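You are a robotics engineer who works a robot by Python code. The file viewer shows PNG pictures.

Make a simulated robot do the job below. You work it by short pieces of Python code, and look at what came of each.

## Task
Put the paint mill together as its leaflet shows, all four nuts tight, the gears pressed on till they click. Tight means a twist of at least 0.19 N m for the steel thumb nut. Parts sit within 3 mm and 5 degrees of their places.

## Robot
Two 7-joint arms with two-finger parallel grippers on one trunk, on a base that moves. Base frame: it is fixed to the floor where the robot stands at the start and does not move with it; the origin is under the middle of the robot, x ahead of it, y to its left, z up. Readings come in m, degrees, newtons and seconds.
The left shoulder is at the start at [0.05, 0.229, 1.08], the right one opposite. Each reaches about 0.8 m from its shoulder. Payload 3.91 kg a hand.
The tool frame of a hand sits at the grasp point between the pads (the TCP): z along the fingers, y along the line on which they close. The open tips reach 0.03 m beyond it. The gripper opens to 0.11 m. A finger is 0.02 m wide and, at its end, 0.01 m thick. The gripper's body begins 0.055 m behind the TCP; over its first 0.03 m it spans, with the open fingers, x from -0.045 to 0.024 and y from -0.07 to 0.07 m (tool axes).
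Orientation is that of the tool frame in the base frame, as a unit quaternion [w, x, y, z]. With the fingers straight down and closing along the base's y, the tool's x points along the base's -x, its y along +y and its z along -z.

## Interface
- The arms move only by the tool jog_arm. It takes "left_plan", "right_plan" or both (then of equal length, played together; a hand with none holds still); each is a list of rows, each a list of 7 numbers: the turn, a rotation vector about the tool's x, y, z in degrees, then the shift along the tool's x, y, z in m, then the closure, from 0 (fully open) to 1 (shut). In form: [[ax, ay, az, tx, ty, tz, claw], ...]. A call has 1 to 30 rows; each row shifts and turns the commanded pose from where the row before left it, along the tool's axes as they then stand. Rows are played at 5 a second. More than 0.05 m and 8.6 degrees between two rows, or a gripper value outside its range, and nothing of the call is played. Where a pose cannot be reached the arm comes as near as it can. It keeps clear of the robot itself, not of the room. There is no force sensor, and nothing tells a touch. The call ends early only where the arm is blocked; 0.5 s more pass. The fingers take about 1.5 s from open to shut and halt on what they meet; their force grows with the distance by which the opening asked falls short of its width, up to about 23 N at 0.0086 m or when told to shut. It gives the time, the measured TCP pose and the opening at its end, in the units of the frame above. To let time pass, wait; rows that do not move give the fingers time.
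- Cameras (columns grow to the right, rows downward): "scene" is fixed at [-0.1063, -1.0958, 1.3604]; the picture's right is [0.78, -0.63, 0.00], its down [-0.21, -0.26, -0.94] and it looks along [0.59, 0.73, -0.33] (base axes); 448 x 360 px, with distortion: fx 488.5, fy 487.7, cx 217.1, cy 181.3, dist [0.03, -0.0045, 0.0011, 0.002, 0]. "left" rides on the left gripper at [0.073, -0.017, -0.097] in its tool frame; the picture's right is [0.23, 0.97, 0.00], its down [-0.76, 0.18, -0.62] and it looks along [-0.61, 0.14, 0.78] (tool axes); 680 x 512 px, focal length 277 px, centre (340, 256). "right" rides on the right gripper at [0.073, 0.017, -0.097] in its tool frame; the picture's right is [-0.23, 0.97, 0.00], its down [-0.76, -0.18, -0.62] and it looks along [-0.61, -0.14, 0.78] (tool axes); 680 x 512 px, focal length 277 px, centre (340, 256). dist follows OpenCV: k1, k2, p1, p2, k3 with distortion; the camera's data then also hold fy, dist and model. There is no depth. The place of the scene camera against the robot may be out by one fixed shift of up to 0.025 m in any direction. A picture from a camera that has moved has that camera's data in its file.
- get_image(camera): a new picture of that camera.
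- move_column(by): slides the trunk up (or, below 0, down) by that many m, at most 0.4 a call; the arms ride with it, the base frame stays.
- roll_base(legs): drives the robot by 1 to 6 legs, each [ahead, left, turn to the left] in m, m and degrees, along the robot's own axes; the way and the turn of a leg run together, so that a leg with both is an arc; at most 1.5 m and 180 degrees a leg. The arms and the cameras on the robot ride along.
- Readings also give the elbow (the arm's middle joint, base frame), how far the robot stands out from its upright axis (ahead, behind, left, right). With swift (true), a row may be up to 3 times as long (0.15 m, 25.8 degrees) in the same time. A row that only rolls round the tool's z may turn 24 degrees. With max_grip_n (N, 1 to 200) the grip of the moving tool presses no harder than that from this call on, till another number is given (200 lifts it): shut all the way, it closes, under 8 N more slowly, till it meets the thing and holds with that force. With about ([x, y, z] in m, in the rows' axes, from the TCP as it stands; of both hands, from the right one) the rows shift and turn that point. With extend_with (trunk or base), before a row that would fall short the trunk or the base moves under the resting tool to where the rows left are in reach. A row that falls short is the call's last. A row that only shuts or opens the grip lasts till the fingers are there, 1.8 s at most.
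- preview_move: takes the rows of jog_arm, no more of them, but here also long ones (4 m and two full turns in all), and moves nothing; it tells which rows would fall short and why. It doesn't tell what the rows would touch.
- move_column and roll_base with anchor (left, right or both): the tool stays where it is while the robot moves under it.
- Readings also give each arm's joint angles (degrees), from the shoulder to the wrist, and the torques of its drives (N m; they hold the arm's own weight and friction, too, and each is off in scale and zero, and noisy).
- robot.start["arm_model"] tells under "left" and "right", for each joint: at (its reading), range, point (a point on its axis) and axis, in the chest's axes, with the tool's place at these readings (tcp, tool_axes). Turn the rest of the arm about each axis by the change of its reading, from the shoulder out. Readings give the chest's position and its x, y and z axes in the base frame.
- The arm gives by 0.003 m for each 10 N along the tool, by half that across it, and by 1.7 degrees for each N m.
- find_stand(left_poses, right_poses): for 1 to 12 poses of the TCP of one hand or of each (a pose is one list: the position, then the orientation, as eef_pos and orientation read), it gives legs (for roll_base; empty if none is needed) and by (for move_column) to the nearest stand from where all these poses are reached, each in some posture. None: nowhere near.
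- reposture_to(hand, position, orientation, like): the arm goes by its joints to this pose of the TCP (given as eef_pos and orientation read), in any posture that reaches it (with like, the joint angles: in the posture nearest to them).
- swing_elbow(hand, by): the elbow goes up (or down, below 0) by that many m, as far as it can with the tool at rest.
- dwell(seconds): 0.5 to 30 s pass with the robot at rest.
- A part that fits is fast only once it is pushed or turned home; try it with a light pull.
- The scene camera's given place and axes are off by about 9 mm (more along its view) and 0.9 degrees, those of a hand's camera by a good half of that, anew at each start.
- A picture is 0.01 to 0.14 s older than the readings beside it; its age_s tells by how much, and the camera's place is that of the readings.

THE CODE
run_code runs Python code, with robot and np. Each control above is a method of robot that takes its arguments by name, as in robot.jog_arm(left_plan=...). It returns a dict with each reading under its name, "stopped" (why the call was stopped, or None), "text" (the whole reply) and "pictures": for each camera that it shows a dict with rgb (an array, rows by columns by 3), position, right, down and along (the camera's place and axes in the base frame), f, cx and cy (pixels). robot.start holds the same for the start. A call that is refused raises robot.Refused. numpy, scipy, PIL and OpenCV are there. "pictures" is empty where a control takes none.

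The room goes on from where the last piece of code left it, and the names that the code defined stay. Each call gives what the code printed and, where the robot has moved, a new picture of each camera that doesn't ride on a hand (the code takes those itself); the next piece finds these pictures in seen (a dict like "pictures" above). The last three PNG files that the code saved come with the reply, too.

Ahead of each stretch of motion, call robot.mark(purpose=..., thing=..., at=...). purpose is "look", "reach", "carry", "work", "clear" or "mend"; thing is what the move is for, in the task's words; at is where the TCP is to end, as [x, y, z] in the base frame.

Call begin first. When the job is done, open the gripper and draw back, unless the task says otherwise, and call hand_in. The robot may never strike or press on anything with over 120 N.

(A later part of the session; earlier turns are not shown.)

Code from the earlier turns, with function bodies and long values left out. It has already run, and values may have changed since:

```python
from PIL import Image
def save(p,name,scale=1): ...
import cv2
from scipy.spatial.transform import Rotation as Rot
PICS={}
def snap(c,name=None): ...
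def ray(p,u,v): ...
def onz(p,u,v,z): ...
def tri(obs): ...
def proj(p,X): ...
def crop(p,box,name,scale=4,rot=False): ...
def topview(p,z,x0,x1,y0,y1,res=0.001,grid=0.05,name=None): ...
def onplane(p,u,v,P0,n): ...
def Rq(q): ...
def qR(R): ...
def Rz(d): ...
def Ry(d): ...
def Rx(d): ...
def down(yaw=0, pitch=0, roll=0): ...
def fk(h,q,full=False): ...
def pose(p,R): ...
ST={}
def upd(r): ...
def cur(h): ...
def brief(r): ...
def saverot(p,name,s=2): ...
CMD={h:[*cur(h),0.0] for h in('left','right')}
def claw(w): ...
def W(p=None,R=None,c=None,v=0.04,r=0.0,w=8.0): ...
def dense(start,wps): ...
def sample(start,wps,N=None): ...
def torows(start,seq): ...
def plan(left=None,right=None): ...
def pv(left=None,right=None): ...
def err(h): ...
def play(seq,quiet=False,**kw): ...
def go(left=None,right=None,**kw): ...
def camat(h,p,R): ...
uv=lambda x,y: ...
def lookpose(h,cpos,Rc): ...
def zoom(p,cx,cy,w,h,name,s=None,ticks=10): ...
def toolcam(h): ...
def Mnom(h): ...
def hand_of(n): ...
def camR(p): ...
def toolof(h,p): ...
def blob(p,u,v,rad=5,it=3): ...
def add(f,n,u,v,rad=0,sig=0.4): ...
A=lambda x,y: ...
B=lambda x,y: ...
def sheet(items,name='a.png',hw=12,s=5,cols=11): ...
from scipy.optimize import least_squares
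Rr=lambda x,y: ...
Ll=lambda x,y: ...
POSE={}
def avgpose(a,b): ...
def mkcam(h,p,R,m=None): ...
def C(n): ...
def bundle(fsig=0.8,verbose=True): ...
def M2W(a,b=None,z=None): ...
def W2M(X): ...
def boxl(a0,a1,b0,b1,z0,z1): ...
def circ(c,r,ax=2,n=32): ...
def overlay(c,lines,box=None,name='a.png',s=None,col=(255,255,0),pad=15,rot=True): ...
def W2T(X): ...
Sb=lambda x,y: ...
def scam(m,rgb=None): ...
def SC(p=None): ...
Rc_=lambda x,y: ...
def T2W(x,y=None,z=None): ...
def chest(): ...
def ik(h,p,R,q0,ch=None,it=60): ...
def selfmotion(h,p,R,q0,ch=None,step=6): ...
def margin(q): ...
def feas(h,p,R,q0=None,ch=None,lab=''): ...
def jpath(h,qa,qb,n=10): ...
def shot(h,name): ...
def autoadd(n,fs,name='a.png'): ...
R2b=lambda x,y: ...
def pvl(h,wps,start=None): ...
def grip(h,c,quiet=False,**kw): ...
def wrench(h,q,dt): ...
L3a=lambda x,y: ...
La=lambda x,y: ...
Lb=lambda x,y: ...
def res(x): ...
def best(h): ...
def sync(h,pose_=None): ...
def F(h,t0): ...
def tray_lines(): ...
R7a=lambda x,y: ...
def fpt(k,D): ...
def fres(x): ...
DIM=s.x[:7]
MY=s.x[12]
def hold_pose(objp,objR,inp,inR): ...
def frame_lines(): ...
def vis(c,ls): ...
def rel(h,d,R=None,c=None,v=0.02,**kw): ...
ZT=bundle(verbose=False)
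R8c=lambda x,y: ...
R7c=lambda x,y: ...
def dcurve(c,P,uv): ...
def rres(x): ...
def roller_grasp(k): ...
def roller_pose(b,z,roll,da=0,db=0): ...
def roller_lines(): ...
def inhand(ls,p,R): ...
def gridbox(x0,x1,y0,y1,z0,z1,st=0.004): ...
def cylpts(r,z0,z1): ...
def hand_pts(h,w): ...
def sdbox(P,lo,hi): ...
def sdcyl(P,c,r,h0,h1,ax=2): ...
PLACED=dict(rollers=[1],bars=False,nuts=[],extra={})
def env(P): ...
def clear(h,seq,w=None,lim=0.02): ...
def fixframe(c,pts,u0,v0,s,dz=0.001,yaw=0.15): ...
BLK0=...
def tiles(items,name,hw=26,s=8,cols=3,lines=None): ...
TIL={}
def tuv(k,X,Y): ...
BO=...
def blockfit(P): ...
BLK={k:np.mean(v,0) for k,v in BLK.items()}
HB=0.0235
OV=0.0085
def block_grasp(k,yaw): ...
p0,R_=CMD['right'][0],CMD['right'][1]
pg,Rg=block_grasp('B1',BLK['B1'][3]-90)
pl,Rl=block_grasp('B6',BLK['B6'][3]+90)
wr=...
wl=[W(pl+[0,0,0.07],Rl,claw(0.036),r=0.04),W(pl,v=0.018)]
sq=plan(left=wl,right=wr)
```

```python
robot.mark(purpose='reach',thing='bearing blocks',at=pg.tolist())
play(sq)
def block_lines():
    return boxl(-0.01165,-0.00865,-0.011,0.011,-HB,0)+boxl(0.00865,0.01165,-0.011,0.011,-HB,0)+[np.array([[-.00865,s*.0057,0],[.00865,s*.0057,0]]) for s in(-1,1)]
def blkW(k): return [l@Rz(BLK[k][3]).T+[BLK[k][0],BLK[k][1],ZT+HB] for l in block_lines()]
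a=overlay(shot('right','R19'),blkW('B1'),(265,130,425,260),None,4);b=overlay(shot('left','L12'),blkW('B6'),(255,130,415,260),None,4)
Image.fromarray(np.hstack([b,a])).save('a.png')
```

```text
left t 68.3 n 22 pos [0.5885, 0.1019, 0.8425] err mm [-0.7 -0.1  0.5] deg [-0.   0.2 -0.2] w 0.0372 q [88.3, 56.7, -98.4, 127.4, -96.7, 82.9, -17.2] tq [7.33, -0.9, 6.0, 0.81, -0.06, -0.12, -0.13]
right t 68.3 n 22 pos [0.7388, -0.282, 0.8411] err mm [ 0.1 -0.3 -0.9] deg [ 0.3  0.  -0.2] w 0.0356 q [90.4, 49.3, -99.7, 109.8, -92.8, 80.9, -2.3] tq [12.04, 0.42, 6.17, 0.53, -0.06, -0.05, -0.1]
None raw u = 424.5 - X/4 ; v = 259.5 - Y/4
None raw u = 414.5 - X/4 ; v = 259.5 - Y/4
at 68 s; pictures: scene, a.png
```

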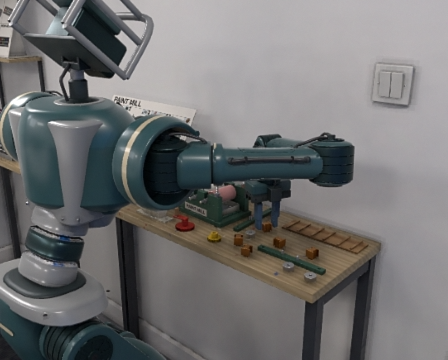

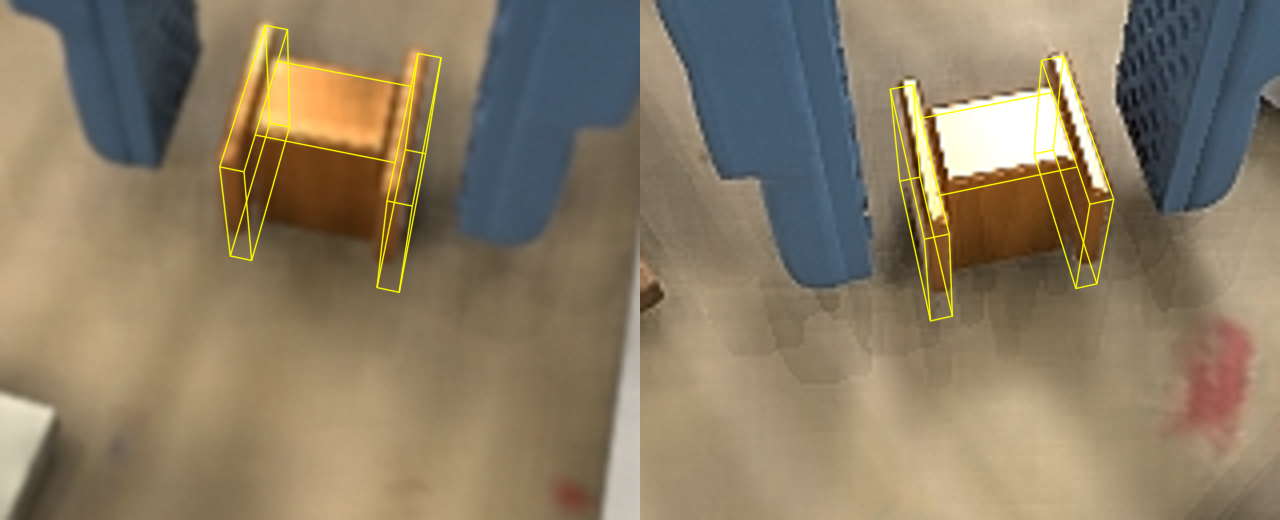

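```python
play({h:[(CMD[h][0],CMD[h][1],1.0)] for h in('left','right')})
def slot(s,k,ztop,h,da=0,db=0): return M2W(s*DIM[0]+da,k*DIM[6]+db,ztop-OV+0.03),down(MY+(90 if h=='left' else -90))
pa,Ra=slot(1,1,0.114,'left')
robot.mark(purpose='carry',thing='bearing block',at=slot(1,1,0.097,'left')[0].tolist())
wl=[W(pl+[-0.005,-0.01,0.135],r=0.06,v=0.035),W(T2W(0.63,-0.13,0.985),Ra,r=0.05),W(pa+[0,0,0.045],r=0.03),W(pa,v=0.02)]
wr=[W(pg+[0,0,0.07],r=0.04,v=0.03),W(T2W(0.66,-0.45,0.97),down(MY-90))]
sq=plan(left=wl,right=wr);clear('left',sq['left'],0.023);r=pv(left=wl,right=wr)
if 'every row' in r['text']:
    play(sq)
    c=shot('left','L13');p,R=POSE['L13']
    def blkT(dx=0,dz=0): return [l@np.array([[0,1,0],[1,0,0],[0,0,-1.]])+[dx,0,0.03-OV+dz] for l in block_lines()]
    overlay(c,vis(c,[M2W(l) for l in frame_lines()])+[l@R.T+p for l in blkT()],(200,40,480,290),'a.png',4)
    saverot(c,'b.png');print(W2M(p))
```

```text
left t 68.8 n 1 pos [0.5886, 0.1019, 0.8424] err mm [-0.6 -0.1  0.4] deg [-0.   0.2 -0.2] w 0.0223 q [88.2, 56.7, -98.4, 127.4, -96.7, 82.9, -17.2] tq [7.55, -0.53, 6.23, 1.59, 0.14, 0.01, -0.06]
right t 68.8 n 1 pos [0.7389, -0.282, 0.8412] err mm [ 0.2 -0.3 -0.8] deg [ 0.3  0.  -0.2] w 0.0222 q [90.4, 49.3, -99.7, 109.8, -92.8, 80.9, -2.3] tq [11.77, 0.06, 5.93, 0.53, -0.03, -0.08, -0.03]
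left 13 {'finger/roller': (0.017, 12)}
{'left': 13, 'right': 13} every row is in reach
left t 71.9 n 13 pos [0.7516, -0.0467, 0.9347] err mm [-1.9 -1.2  2.3] deg [ 0.  -0.2 -0.1] w 0.0 q [97.3, 16.1, -92.1, 83.5, -83.1, 90.7, -28.8] tq [11.28, -1.29, 6.55, -0.36, 0.02, -0.08, -0.14]
right t 71.9 n 13 pos [0.7169, -0.3529, 0.9703] err mm [ 0.1 -0.4  0.3] deg [0.2 0.1 0.1] w 0.022 q [103.5, 63.2, -90.5, 116.1, -79.2, 97.5, -30.3] tq [10.42, -1.71, 5.76, -1.03, -0.03, -0.04, 0.0]
a.png raw u = 479.5 - X/4 ; v = 289.5 - Y/4
[0.0499 0.0411 0.1369]
at 72 s; pictures: scene, a.png, b.png
```

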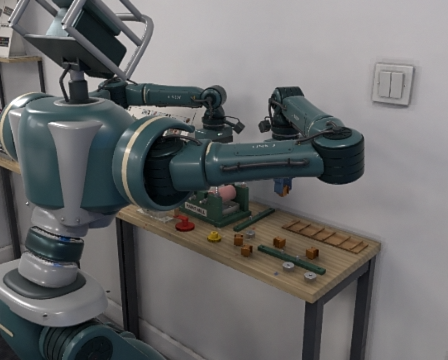

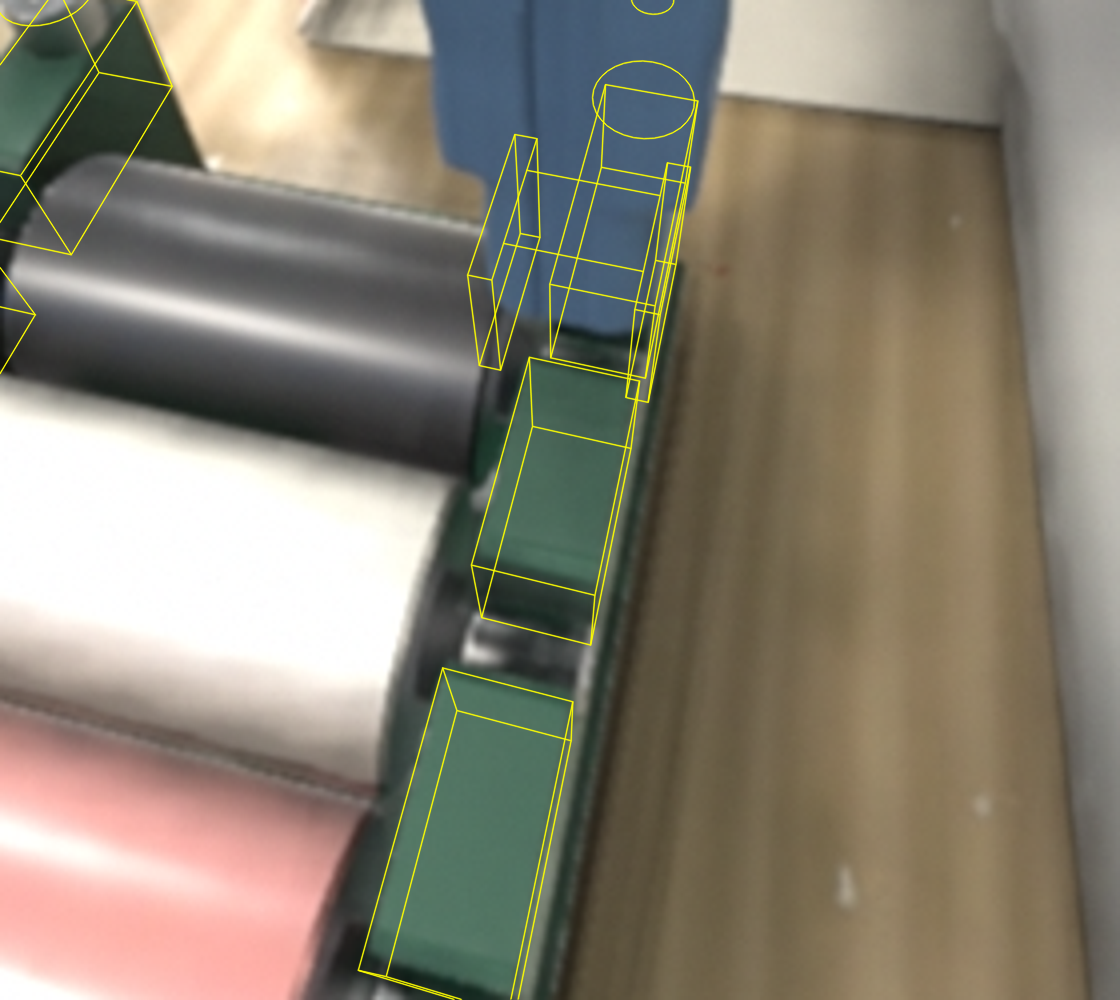

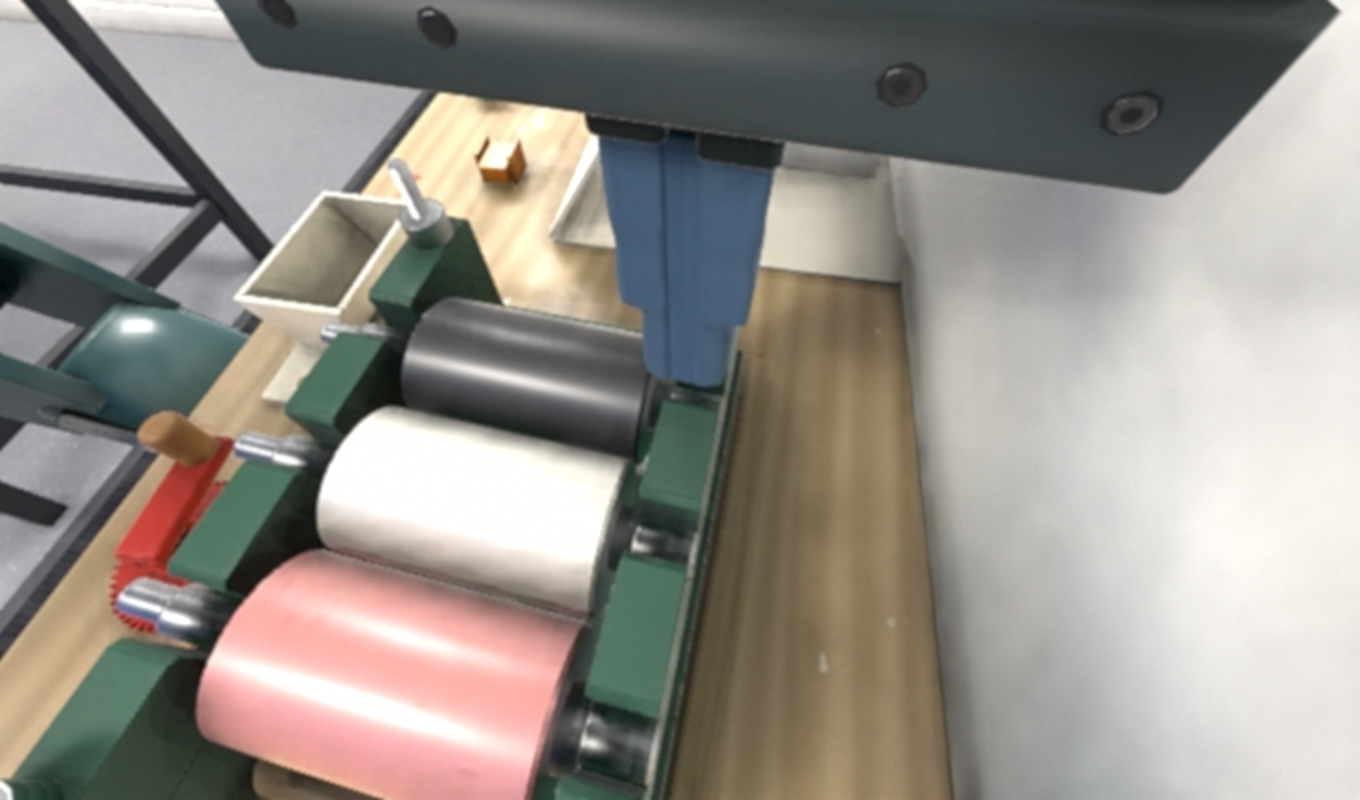

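```python
c=shot('right','R20');p,R=POSE['R20']
a=overlay(c,[l@R.T+p for l in blkT()],(285,150,405,260),None,6)
b=zoom(PICS['R20'],345,205,120,110,None,6)
Image.fromarray(np.hstack([b,a])).save('a.png')
a=overlay(C('L13'),blkW('B6'),(400,290,460,345),None,12);b=zoom(PICS['L13'],430,317,60,55,None,12)
Image.fromarray(np.hstack([b,a])).save('b.png')
Image.fromarray(snap('scene')['rgb']).crop((255,150,315,215)).resize((960,1040),Image.BICUBIC).save('c.png')
```

```text
None raw u = 404.5 - X/6 ; v = 259.5 - Y/6
None raw u = 404.5 - X/6 ; v = 259.5 - Y/6
None raw u = 459.5 - X/12 ; v = 344.5 - Y/12
None raw u = 459.5 - X/12 ; v = 343.5 - Y/12
at 72 s; pictures: a.png, b.png, c.png
```

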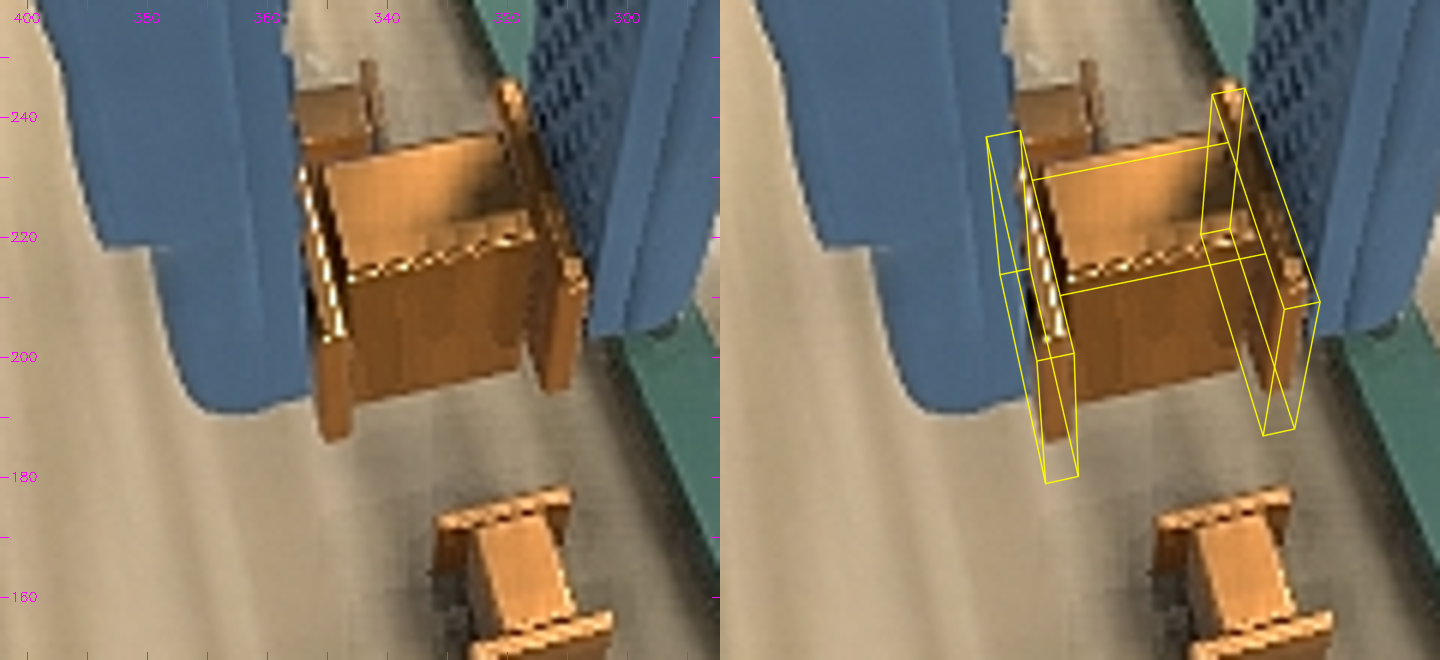

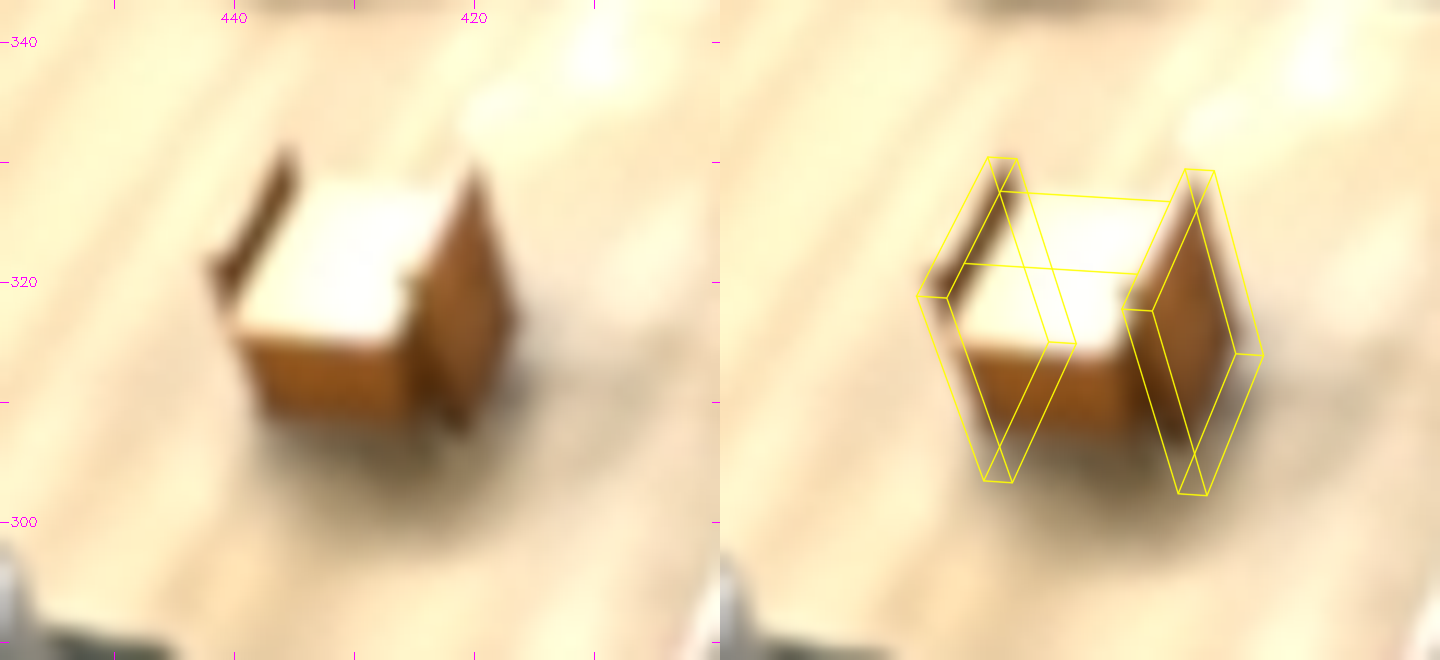

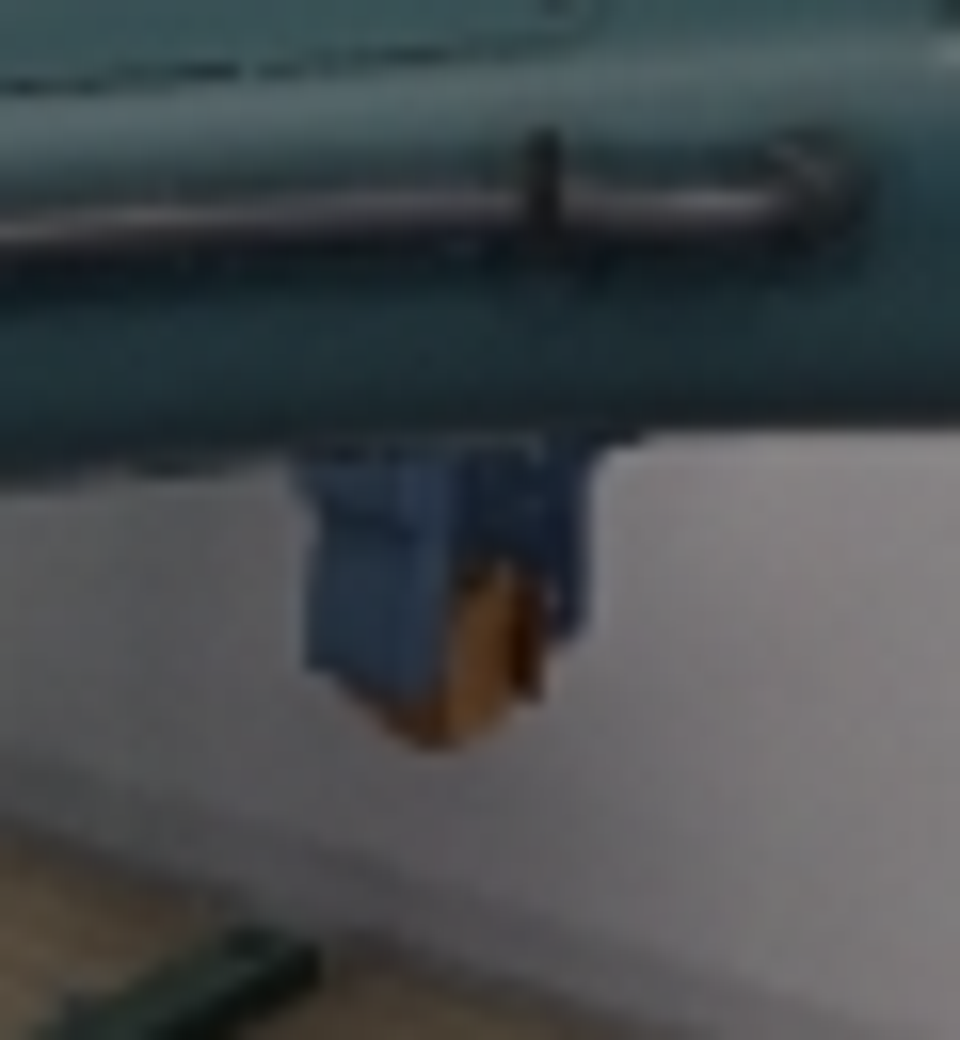

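```python
def plan2(left=None,right=None,dl=0,dr=0):
    out={}
    for h,w,d in(('left',left,dl),('right',right,dr)):
        if w: out[h]=[tuple(CMD[h])]*d+sample(CMD[h],w)
    N=max(len(s) for s in out.values())
    return {h:s+[s[-1]]*(N-len(s)) for h,s in out.items()}
def gap(sq):
    from scipy.spatial import cKDTree
    m=9
    for a,b in zip(sq['left'],sq['right']):
        P=np.vstack(list(hand_pts('left',0.11*(1-a[2])).values()))[::5]@a[1].T+a[0];Q=np.vstack(list(hand_pts('right',0.11*(1-b[2])).values()))[::5]@b[1].T+b[0]
        m=min(m,cKDTree(P).query(Q)[0].min())
    print('hand gap',round(m,3))
def pvs(sq):
    r=robot.preview_move(**{h+'_plan':torows(CMD[h],s)[:30] for h,s in sq.items()});print(r['text']);return 'every row' in r['text']
pa,Ra=slot(1,1,0.114,'right')
wl=[W(CMD['left'][0]+[-0.02,0,0.06],r=0.03),W(T2W(0.58,-0.06,1.02),r=0.06,v=0.045),W(T2W(0.53,0.25,1.0),down(60),claw(0.045),v=0.045)]
wr=[W(pa+[-0.005,-0.01,0.05],Ra,r=0.04),W(pa,v=0.02)]
sq=plan2(left=wl,right=wr,dr=6);clear('left',sq['left']);clear('right',sq['right']+[(*slot(1,1,0.097,'right'),0)],0.023,0.03);gap(sq)
robot.mark(purpose='carry',thing='bearing block',at=slot(1,1,0.097,'right')[0].tolist())
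if pvs(sq):
    play(sq)
    c=shot('right','R21');p,R=POSE['R21']
    overlay(c,vis(c,[M2W(l) for l in frame_lines()]),(220,40,500,290),'a.png',4)
    saverot(c,'b.png');print(W2M(p))
```

```text
left 17 {}
right 18 {'cam/leaflet': (0.0171, 17), 'finger/frame': (0.0046, 17), 'finger/stud': (0.0204, 17), 'finger/roller': (0.0, 17)}
hand gap 0.101
every row is in reach
left t 75.6 n 17 pos [0.49, 0.3219, 1.0003] err mm [ 0.5 -0.3  0.3] deg [ 0.1  0.1 -0.1] w 0.0446 q [100.8, 96.2, -77.0, 119.9, -78.8, 111.1, -104.8] tq [2.77, -3.08, 5.74, -0.55, 0.11, 0.0, -0.08]
right t 75.6 n 17 pos [0.7544, -0.0467, 0.9335] err mm [ 0.9 -1.2  1.1] deg [0.2 0.1 0.1] w 0.022 q [98.5, 6.6, -93.6, 74.9, -81.1, 89.5, -15.8] tq [15.23, 1.33, 5.94, -0.57, -0.14, -0.17, -0.1]
a.png raw u = 499.5 - X/4 ; v = 289.5 - Y/4
[0.0517 0.0418 0.1364]
at 76 s; pictures: scene, a.png, b.png
```

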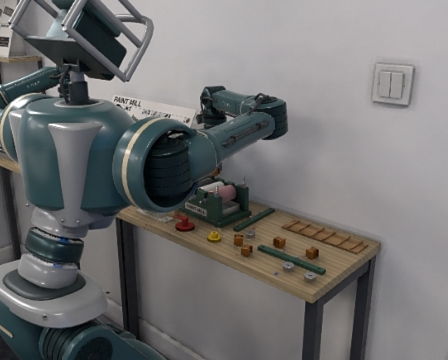

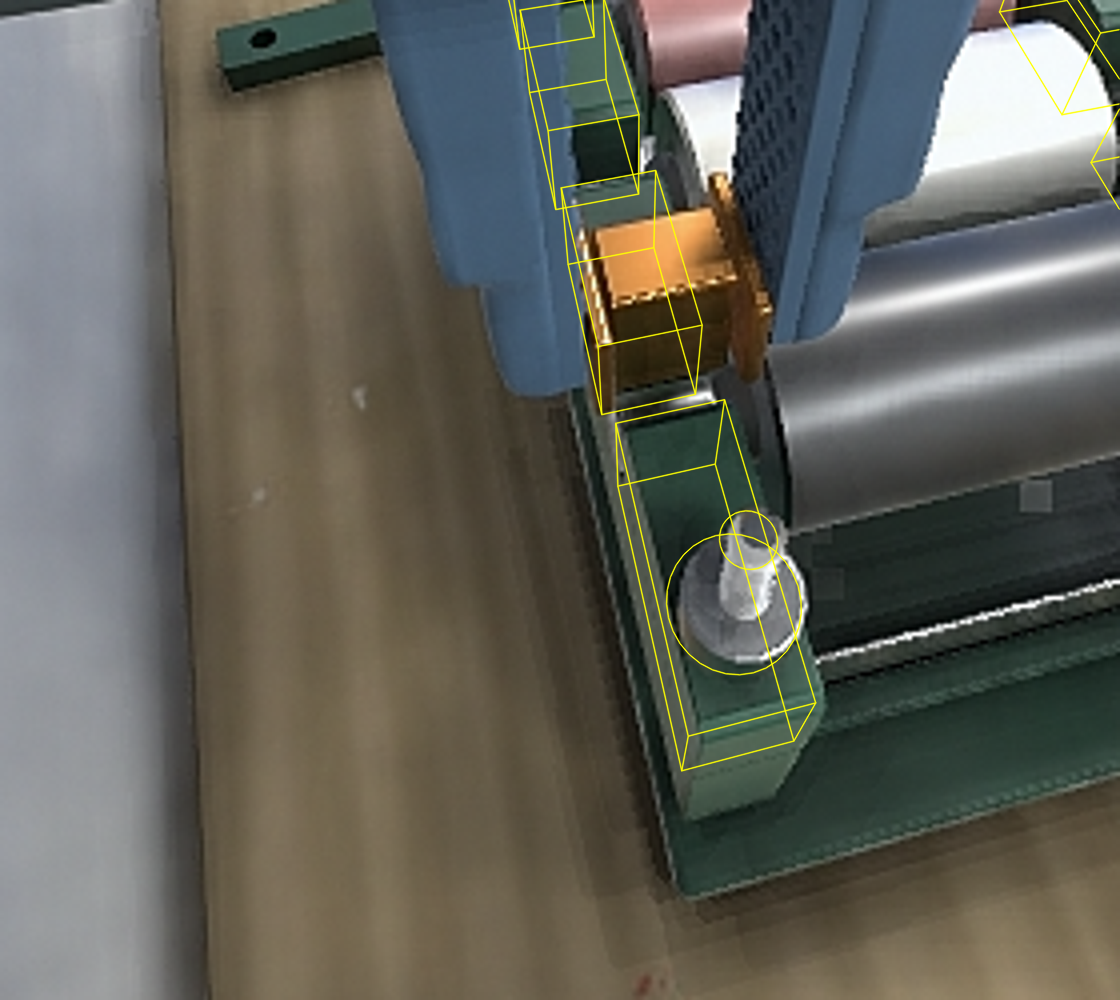

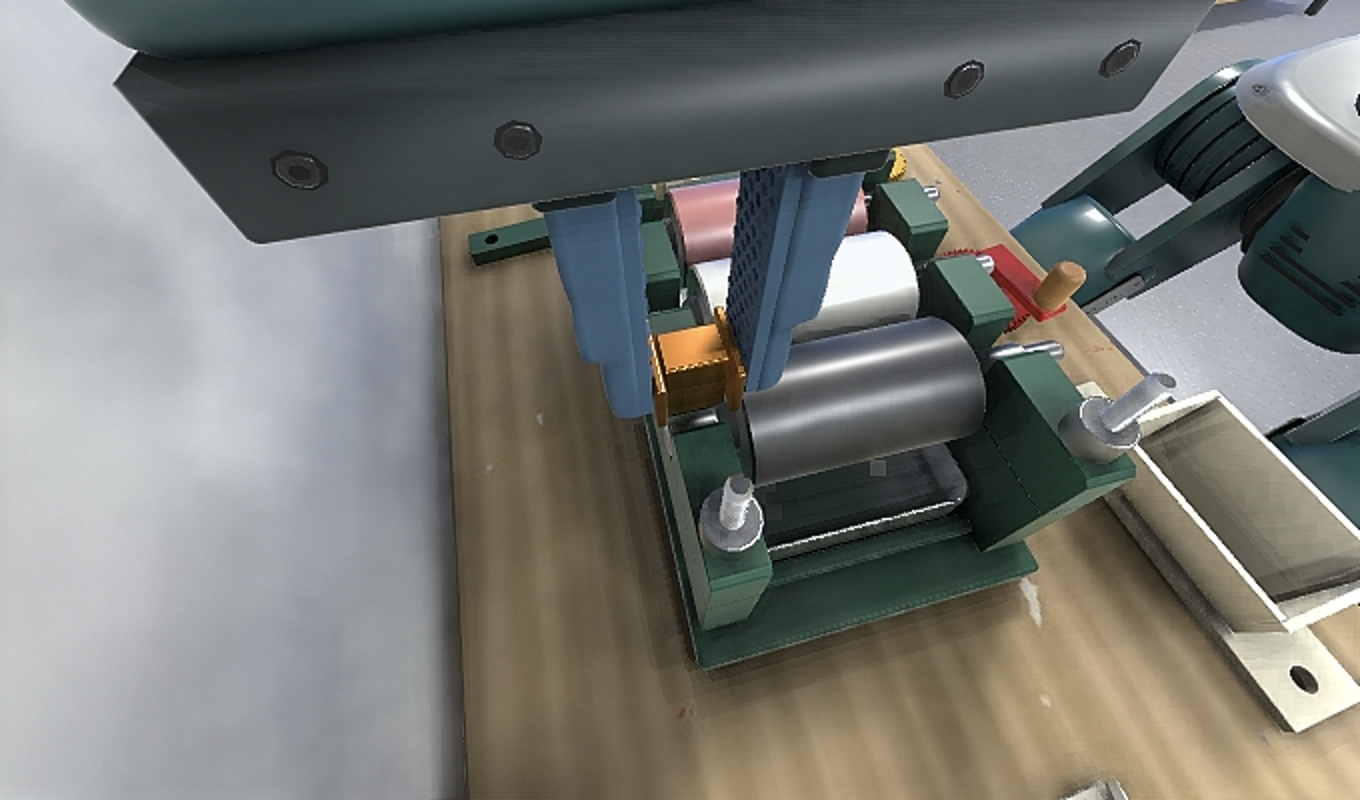

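```python
def tcam(h): return mkcam(h,np.zeros(3),np.eye(3))
Z=lambda X,Y:(404.5-X/6,259.5-Y/6)
# tool axes: x toward camera, y across (picture left = +y), z down
def bres(x,show=False):
    dx,dy,dz,tilt,wl_,fl,fh=x;Rm=Ry(tilt);o=np.array([dx,dy,dz])
    pts=[((.0057,wl_,0),(350,278)),((.0057,-wl_,0),(532,233)),((-.0057,wl_,0),(322,170)),((-.0057,-wl_,0),(503,135)),((.011,fl,0),(335,338)),((.011,-fl,0),(575,290)),((-.011,-fl,0),(510,85)),
      ((.0057,-wl_,HB),(520,367)),((.011,fl,fh),(335,440)),((.011,-fl,fh),(556,392))]
    return np.concatenate([np.ravel([proj(tcam('right'),Rm@a+o)[0]-Z(*b) for a,b in pts]),[(dz-0.0215)/0.001*0.5,tilt/3*0.5]])
s=least_squares(bres,[0,0,0.0215,0,0.008,0.01,0.019],x_scale=[.001]*3+[1]+[.001]*3);print(s.x,s.fun.round(1))
fixframe(C('R21'),[('cRL',742,600),('sRL',758,532)],499.5,289.5,4)
fixframe(C('R21'),[('cRL',731,519),('sRL',739,486),('cFL',1108,423),('sFL',1162,381)],679.5,399.5,2);
```

```text
[-0.0026 -0.0005  0.0236 -0.0843  0.0081  0.0103  0.0189] [ 0.4 -0.  -0.5 -1.2  0.4  0.6  0.7  0.5  0.  -0.2 -0.5  0.2  0.6  0.7  0.4 -0.4 -0.8  0.  -0.6 -0.1  1.  -0. ]
frame offset mm [-1.1 -0.2  0.2] yaw 0.0 res [-0.   0.7  0.  -0.6]
frame offset mm [-0.6 -0.6  0.8] yaw 0.29 res [ 0.   0.9  0.1  0.2  0.6 -0.2 -0.6 -1.1]
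at 76 s; pictures: none, as the robot has not moved
```

```python
def insert(h,da,db,dz,first=0.001,v=0.004):
    t0=np.array(ST[h+'_joint torques']);p0=CMD[h][0]+Rz(MY)@[da,db,0]
    go(**{h:[W(p0+[0,0,-first],v=0.004),W(p0+[0,0,-dz],v=v)]})
    f=F(h,t0);print('force (mill axes)',(Rz(MY).T@f[0]).round(1),f[1].round(2))
insert('right',-0.0005,0.0022,0.015)
c=shot('right','R22');p,R=POSE['R22']
overlay(c,vis(c,[M2W(l) for l in frame_lines()]),(220,100,500,290),'a.png',4);print(W2M(p))
```

```text
right t 77.2 n 6 pos [0.7531, -0.0448, 0.9181] err mm [ 0.3 -1.4  0.7] deg [0.2 0.1 0.1] w 0.022 q [97.1, 6.5, -94.4, 75.2, -82.1, 88.2, -15.5] tq [15.19, 0.67, 6.25, -0.59, -0.01, -0.18, -0.04]
force (mill axes) [-0.3  1.2  0.4] [-0.17  0.06 -0.06]
a.png raw u = 499.5 - X/4 ; v = 289.5 - Y/4
[0.0514 0.0422 0.1218]
at 77 s; pictures: scene, a.png
```

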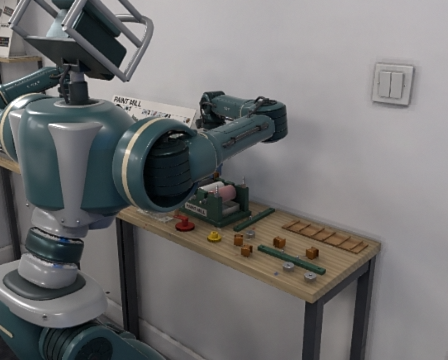

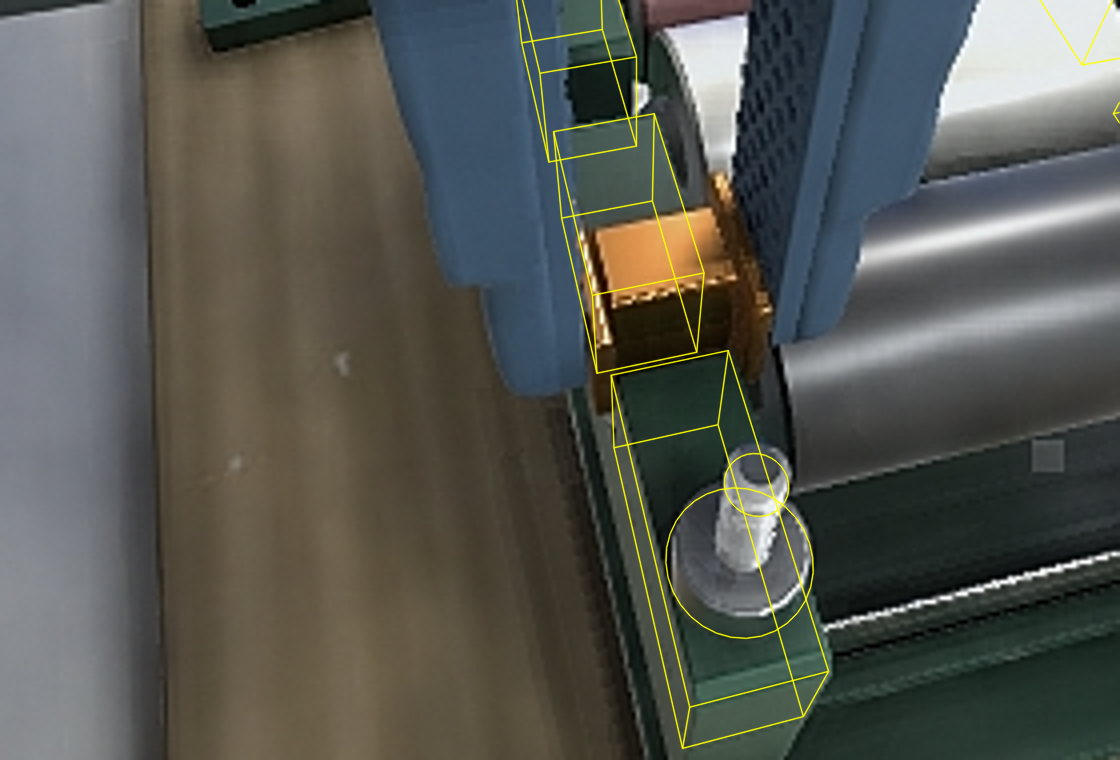

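```python
robot.mark(purpose='clear',thing='bearing block',at=(CMD['right'][0]+[0,0,0.06]).tolist())
grip('right',claw(0.036),quiet=True)
c=shot('right','R23');p,R=POSE['R23']
def seated(s,k,zt=0.0965): return [M2W(l+[s*DIM[0],k*DIM[6],zt]) for l in block_lines()]
a=overlay(c,seated(1,1),(285,160,405,260),None,6);b=zoom(PICS['R23'],345,210,120,100,None,6)
Image.fromarray(np.hstack([b,a])).save('a.png');print(W2M(p))
```

```text
None raw u = 404.5 - X/6 ; v = 259.5 - Y/6
None raw u = 404.5 - X/6 ; v = 259.5 - Y/6
[0.0514 0.0423 0.1218]
at 78 s; pictures: scene, a.png
```

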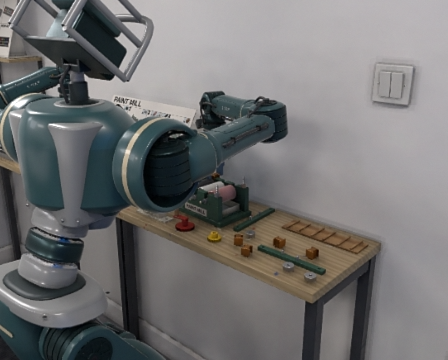

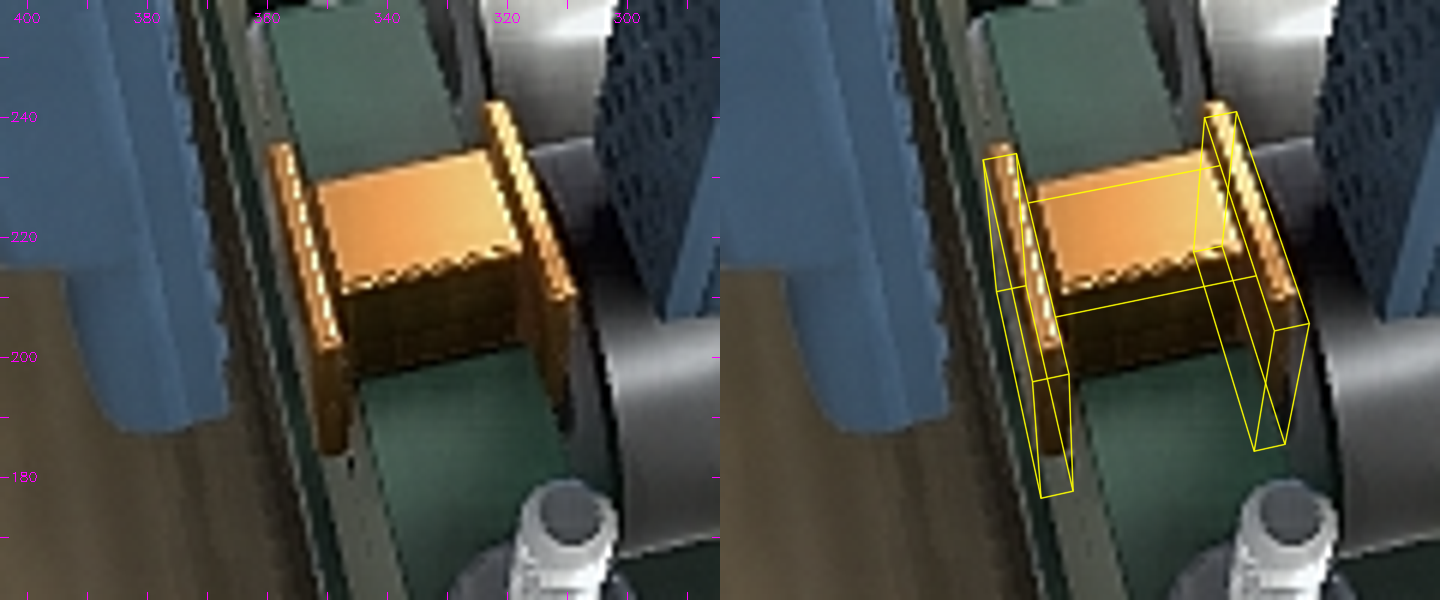

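```python
OV=0.0115
def block_lines():
    return boxl(-0.0113,-0.0088,-0.011,0.011,-0.019,0)+boxl(0.0088,0.0113,-0.011,0.011,-0.019,0)+[np.array([[-.0085,s*.0057,0],[.0085,s*.0057,0]]) for s in(-1,1)]
NR=[24]
def rs(h='right'):
    n=h[0].upper()+str(NR[0]);NR[0]+=1;c=shot(h,n);c['name']=n;return c,POSE[n][0],POSE[n][1]
def fetch_block(k,yaw):
    pg,Rg=block_grasp(k,yaw);p0=CMD['right'][0]
    robot.mark(purpose='reach',thing='bearing block',at=pg.tolist())
    mid=p0+(pg-p0)*0.5;mid[2]=0.975
    wp=[W([p0[0],p0[1],0.972],r=0.025,v=0.03),W(mid,Rot.from_matrix([CMD['right'][1],Rg]).mean().as_matrix(),r=0.06),W(pg+[0,0,0.07],Rg,r=0.04),W(pg,v=0.02)]
    sq=plan(right=wp);clear('right',sq['right'],lim=0.012);play(sq)
    c,p,R=rs();overlay(c,blkW(k),(265,140,425,270),'a.png',5);print(c['name'],(p-pg)*1000)
fetch_block('B3',BLK['B3'][3]-90)
```

```text
right 17 {'finger/table': (0.012, 16)}
right t 81.5 n 17 pos [0.7161, -0.4575, 0.8365] err mm [-0.3 -1.9 -2.5] deg [0.3 0.  0.1] w 0.036 q [88.9, 79.6, -98.4, 115.5, -94.1, 81.3, -44.5] tq [7.92, 0.2, 5.94, 0.91, -0.08, -0.08, 0.0]
a.png raw u = 424.5 - X/5 ; v = 269.5 - Y/5
R24 [-1.0367 -1.339  -1.4249]
at 82 s; pictures: scene, a.png
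```

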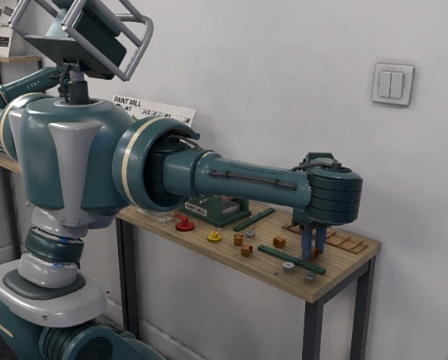

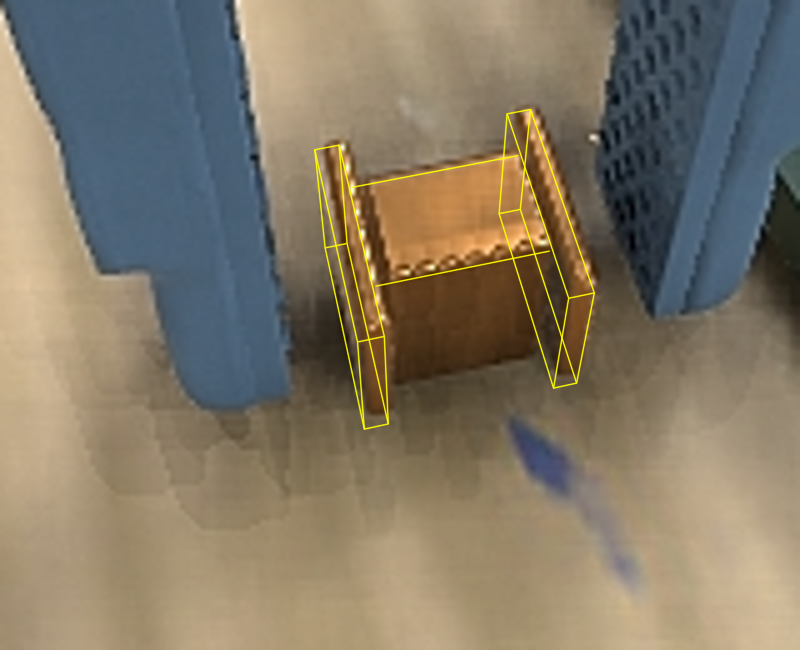

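```python
def blkT(dx=0,dy=-0.0005,dz=0.018): return [l@np.array([[0,1,0],[1,0,0],[0,0,-1.]])+[dx,dy,dz] for l in block_lines()]
def carry_block(s,k,dx,dz,da=0,db=0):
    grip('right',1.0)
    p0=CMD['right'][0];Ra=down(MY-90);pa=M2W(s*DIM[0]+da,k*DIM[6]-dx+db,0.0895+HB+dz)
    robot.mark(purpose='carry',thing='bearing block',at=(pa-[0,0,0.013]).tolist())
    mid=p0+(pa-p0)*0.5;mid[2]=0.985
    wp=[W(p0+[0,0,0.02],v=0.015),W([p0[0],p0[1],0.975],r=0.06,v=0.035),W([pa[0],pa[1],0.985],Ra,r=0.035),W(pa,v=0.02)]
    wp[1]['R']=Rot.from_matrix([CMD['right'][1],Ra]).mean(weights=[2,1]).as_matrix()
    sq=plan(right=wp);clear('right',sq['right'],0.023,lim=0.012);play(sq)
    c,p,R=rs();print(c['name'],W2M(p))
    overlay(c,vis(c,[M2W(l) for l in frame_lines()]),(220,0,500,270),'a.png',4)
    a=overlay(c,[l@R.T+p for l in blkT(dx,dz=dz)],(285,165,405,265),None,6);b=zoom(c,345,215,120,100,None,6)
    Image.fromarray(np.hstack([b,a])).save('b.png')
    return c,p,R
c,p,R=carry_block(1,0,0.0008,0.018,-0.0003,0.0005)
```

```text
right t 82.3 n 1 pos [0.716, -0.4573, 0.8366] err mm [-0.4 -1.7 -2.4] deg [0.3 0.  0.1] w 0.0221 q [88.8, 79.6, -98.4, 115.6, -94.1, 81.3, -44.5] tq [7.8, 0.31, 5.76, 0.58, -0.05, -0.06, -0.04]
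right 17 {}
right t 86.1 n 17 pos [0.7558, -0.0899, 0.9277] err mm [-0.5 -2.  -0.2] deg [0.2 0.  0.1] w 0.0221 q [97.9, 14.6, -93.9, 83.2, -82.1, 88.9, -15.6] tq [15.12, 1.03, 6.24, -0.35, -0.08, -0.12, -0.05]
R25 [ 0.051  -0.0023  0.1308]
a.png raw u = 499.5 - X/4 ; v = 269.5 - Y/4
None raw u = 404.5 - X/6 ; v = 264.5 - Y/6
None raw u = 404.5 - X/6 ; v = 264.5 - Y/6
at 86 s; pictures: scene, a.png, b.png
```

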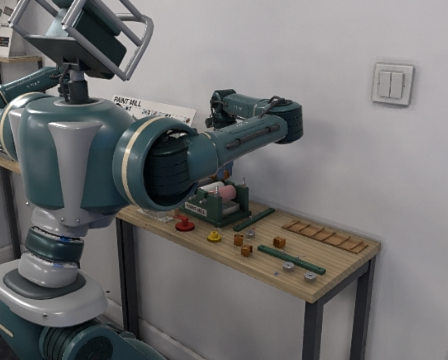

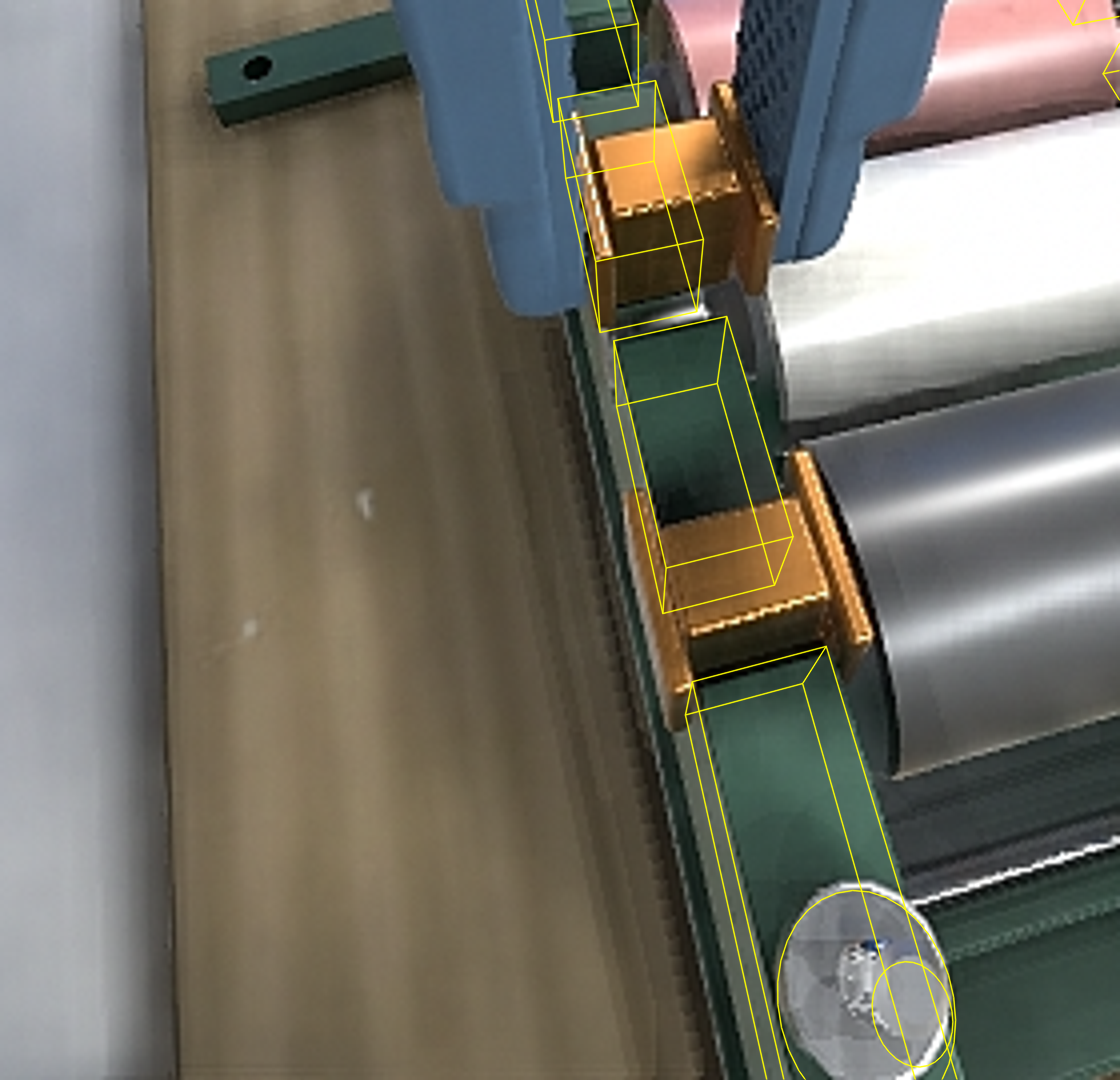

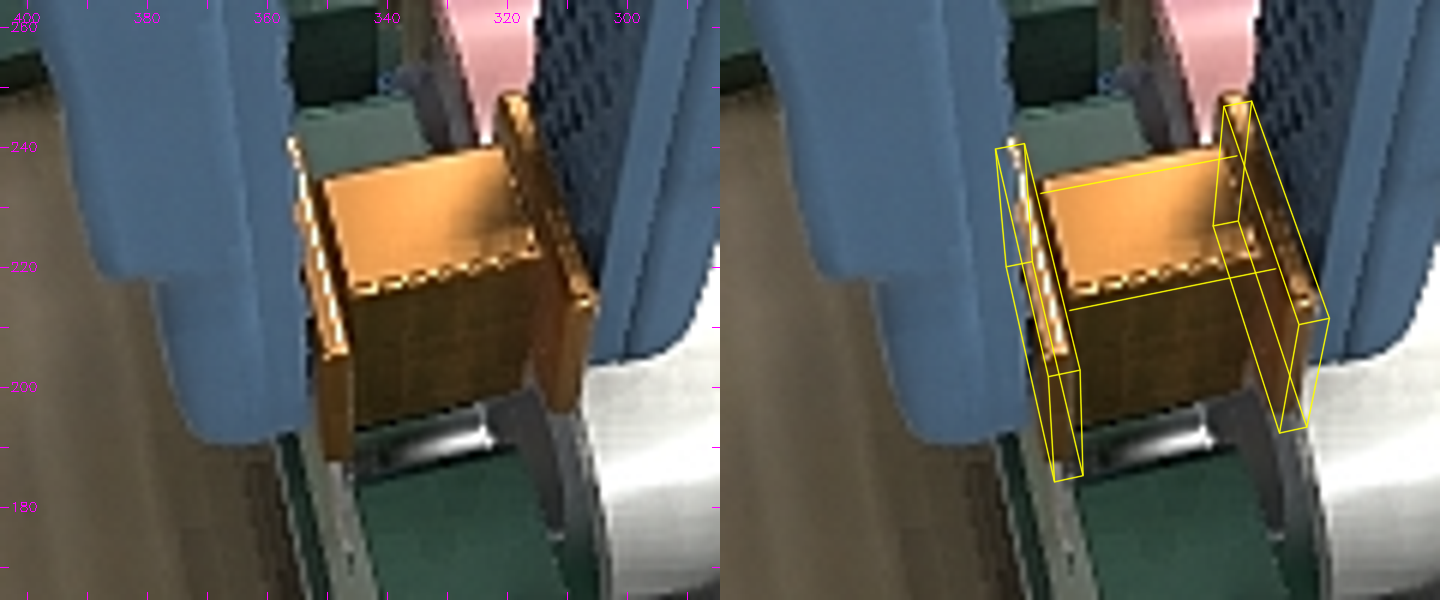

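```python
def after_insert():
    c,p,R=rs();print(c['name'],W2M(p));overlay(c,vis(c,[M2W(l) for l in frame_lines()]),(260,130,440,270),'a.png',5);return c,p,R
insert('right',0.0007,0.0028,0.0102);after_insert();
```

```text
right t 87.4 n 5 pos [0.7582, -0.0871, 0.9223] err mm [ 1.4 -2.1  4.6] deg [-0.1 -0.1  0.1] w 0.0221 q [97.3, 13.9, -94.3, 82.3, -82.7, 88.5, -15.9] tq [12.29, -0.7, 4.9, -0.05, -0.03, -1.01, -0.06]
force (mill axes) [ 1.1  4.7 -7.2] [-0.02  0.01  0.01]
R26 [0.0523 0.     0.1245]
a.png raw u = 439.5 - X/5 ; v = 269.5 - Y/5
at 87 s; pictures: scene, a.png
```

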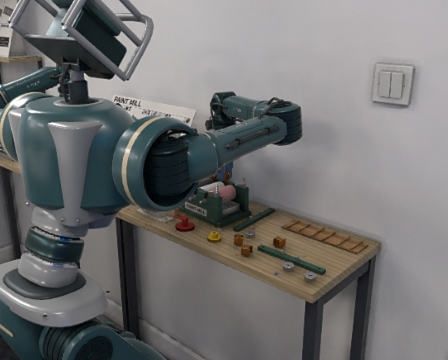

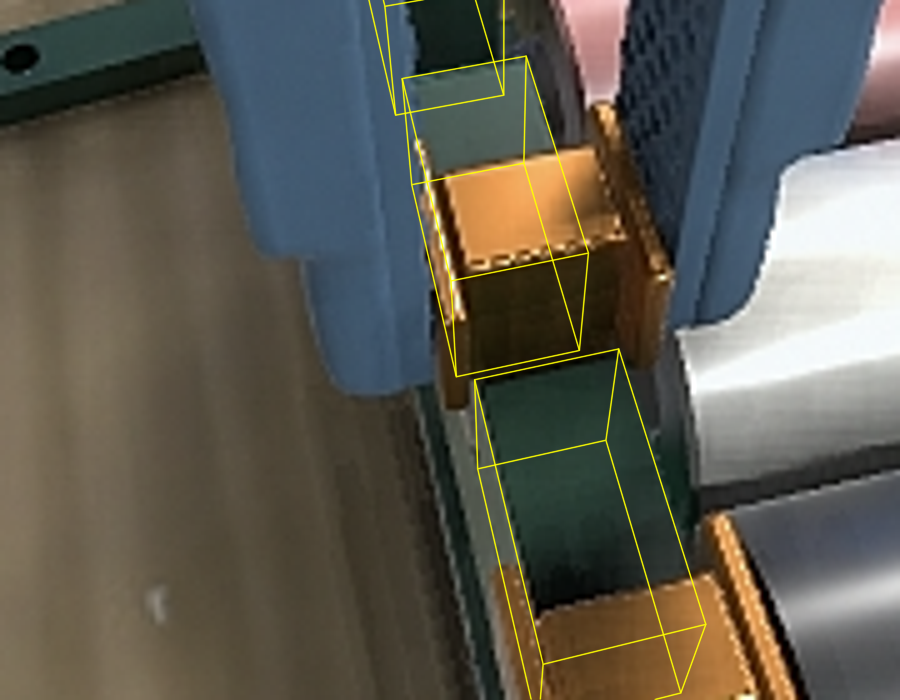

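```python
tq_free=np.array([15.12, 1.03, 6.24, -0.35, -0.08, -0.12, -0.05])
p0=CMD['right'][0]
go(right=[W(p0+Rz(MY)@[-0.0012,0,0.003],v=0.004),W(p0+Rz(MY)@[-0.0012,0,0],v=0.003)]);print(F('right',tq_free));after_insert();
```

```text
right t 88.0 n 2 pos [0.7554, -0.0879, 0.9209] err mm [-0.2 -2.8  3.2] deg [-0.1 -0.2 -0. ] w 0.0221 q [97.4, 14.1, -94.3, 82.8, -82.8, 88.4, -15.5] tq [12.31, -0.71, 5.5, 0.63, 0.33, -0.77, 0.01]
(array([-1.8702,  3.3783, -5.6434]), array([ 0.0869, -0.0666, -0.057 ]))
R27 [0.0509 0.0004 0.1234]
a.png raw u = 439.5 - X/5 ; v = 269.5 - Y/5
at 88 s; pictures: scene, a.png
```

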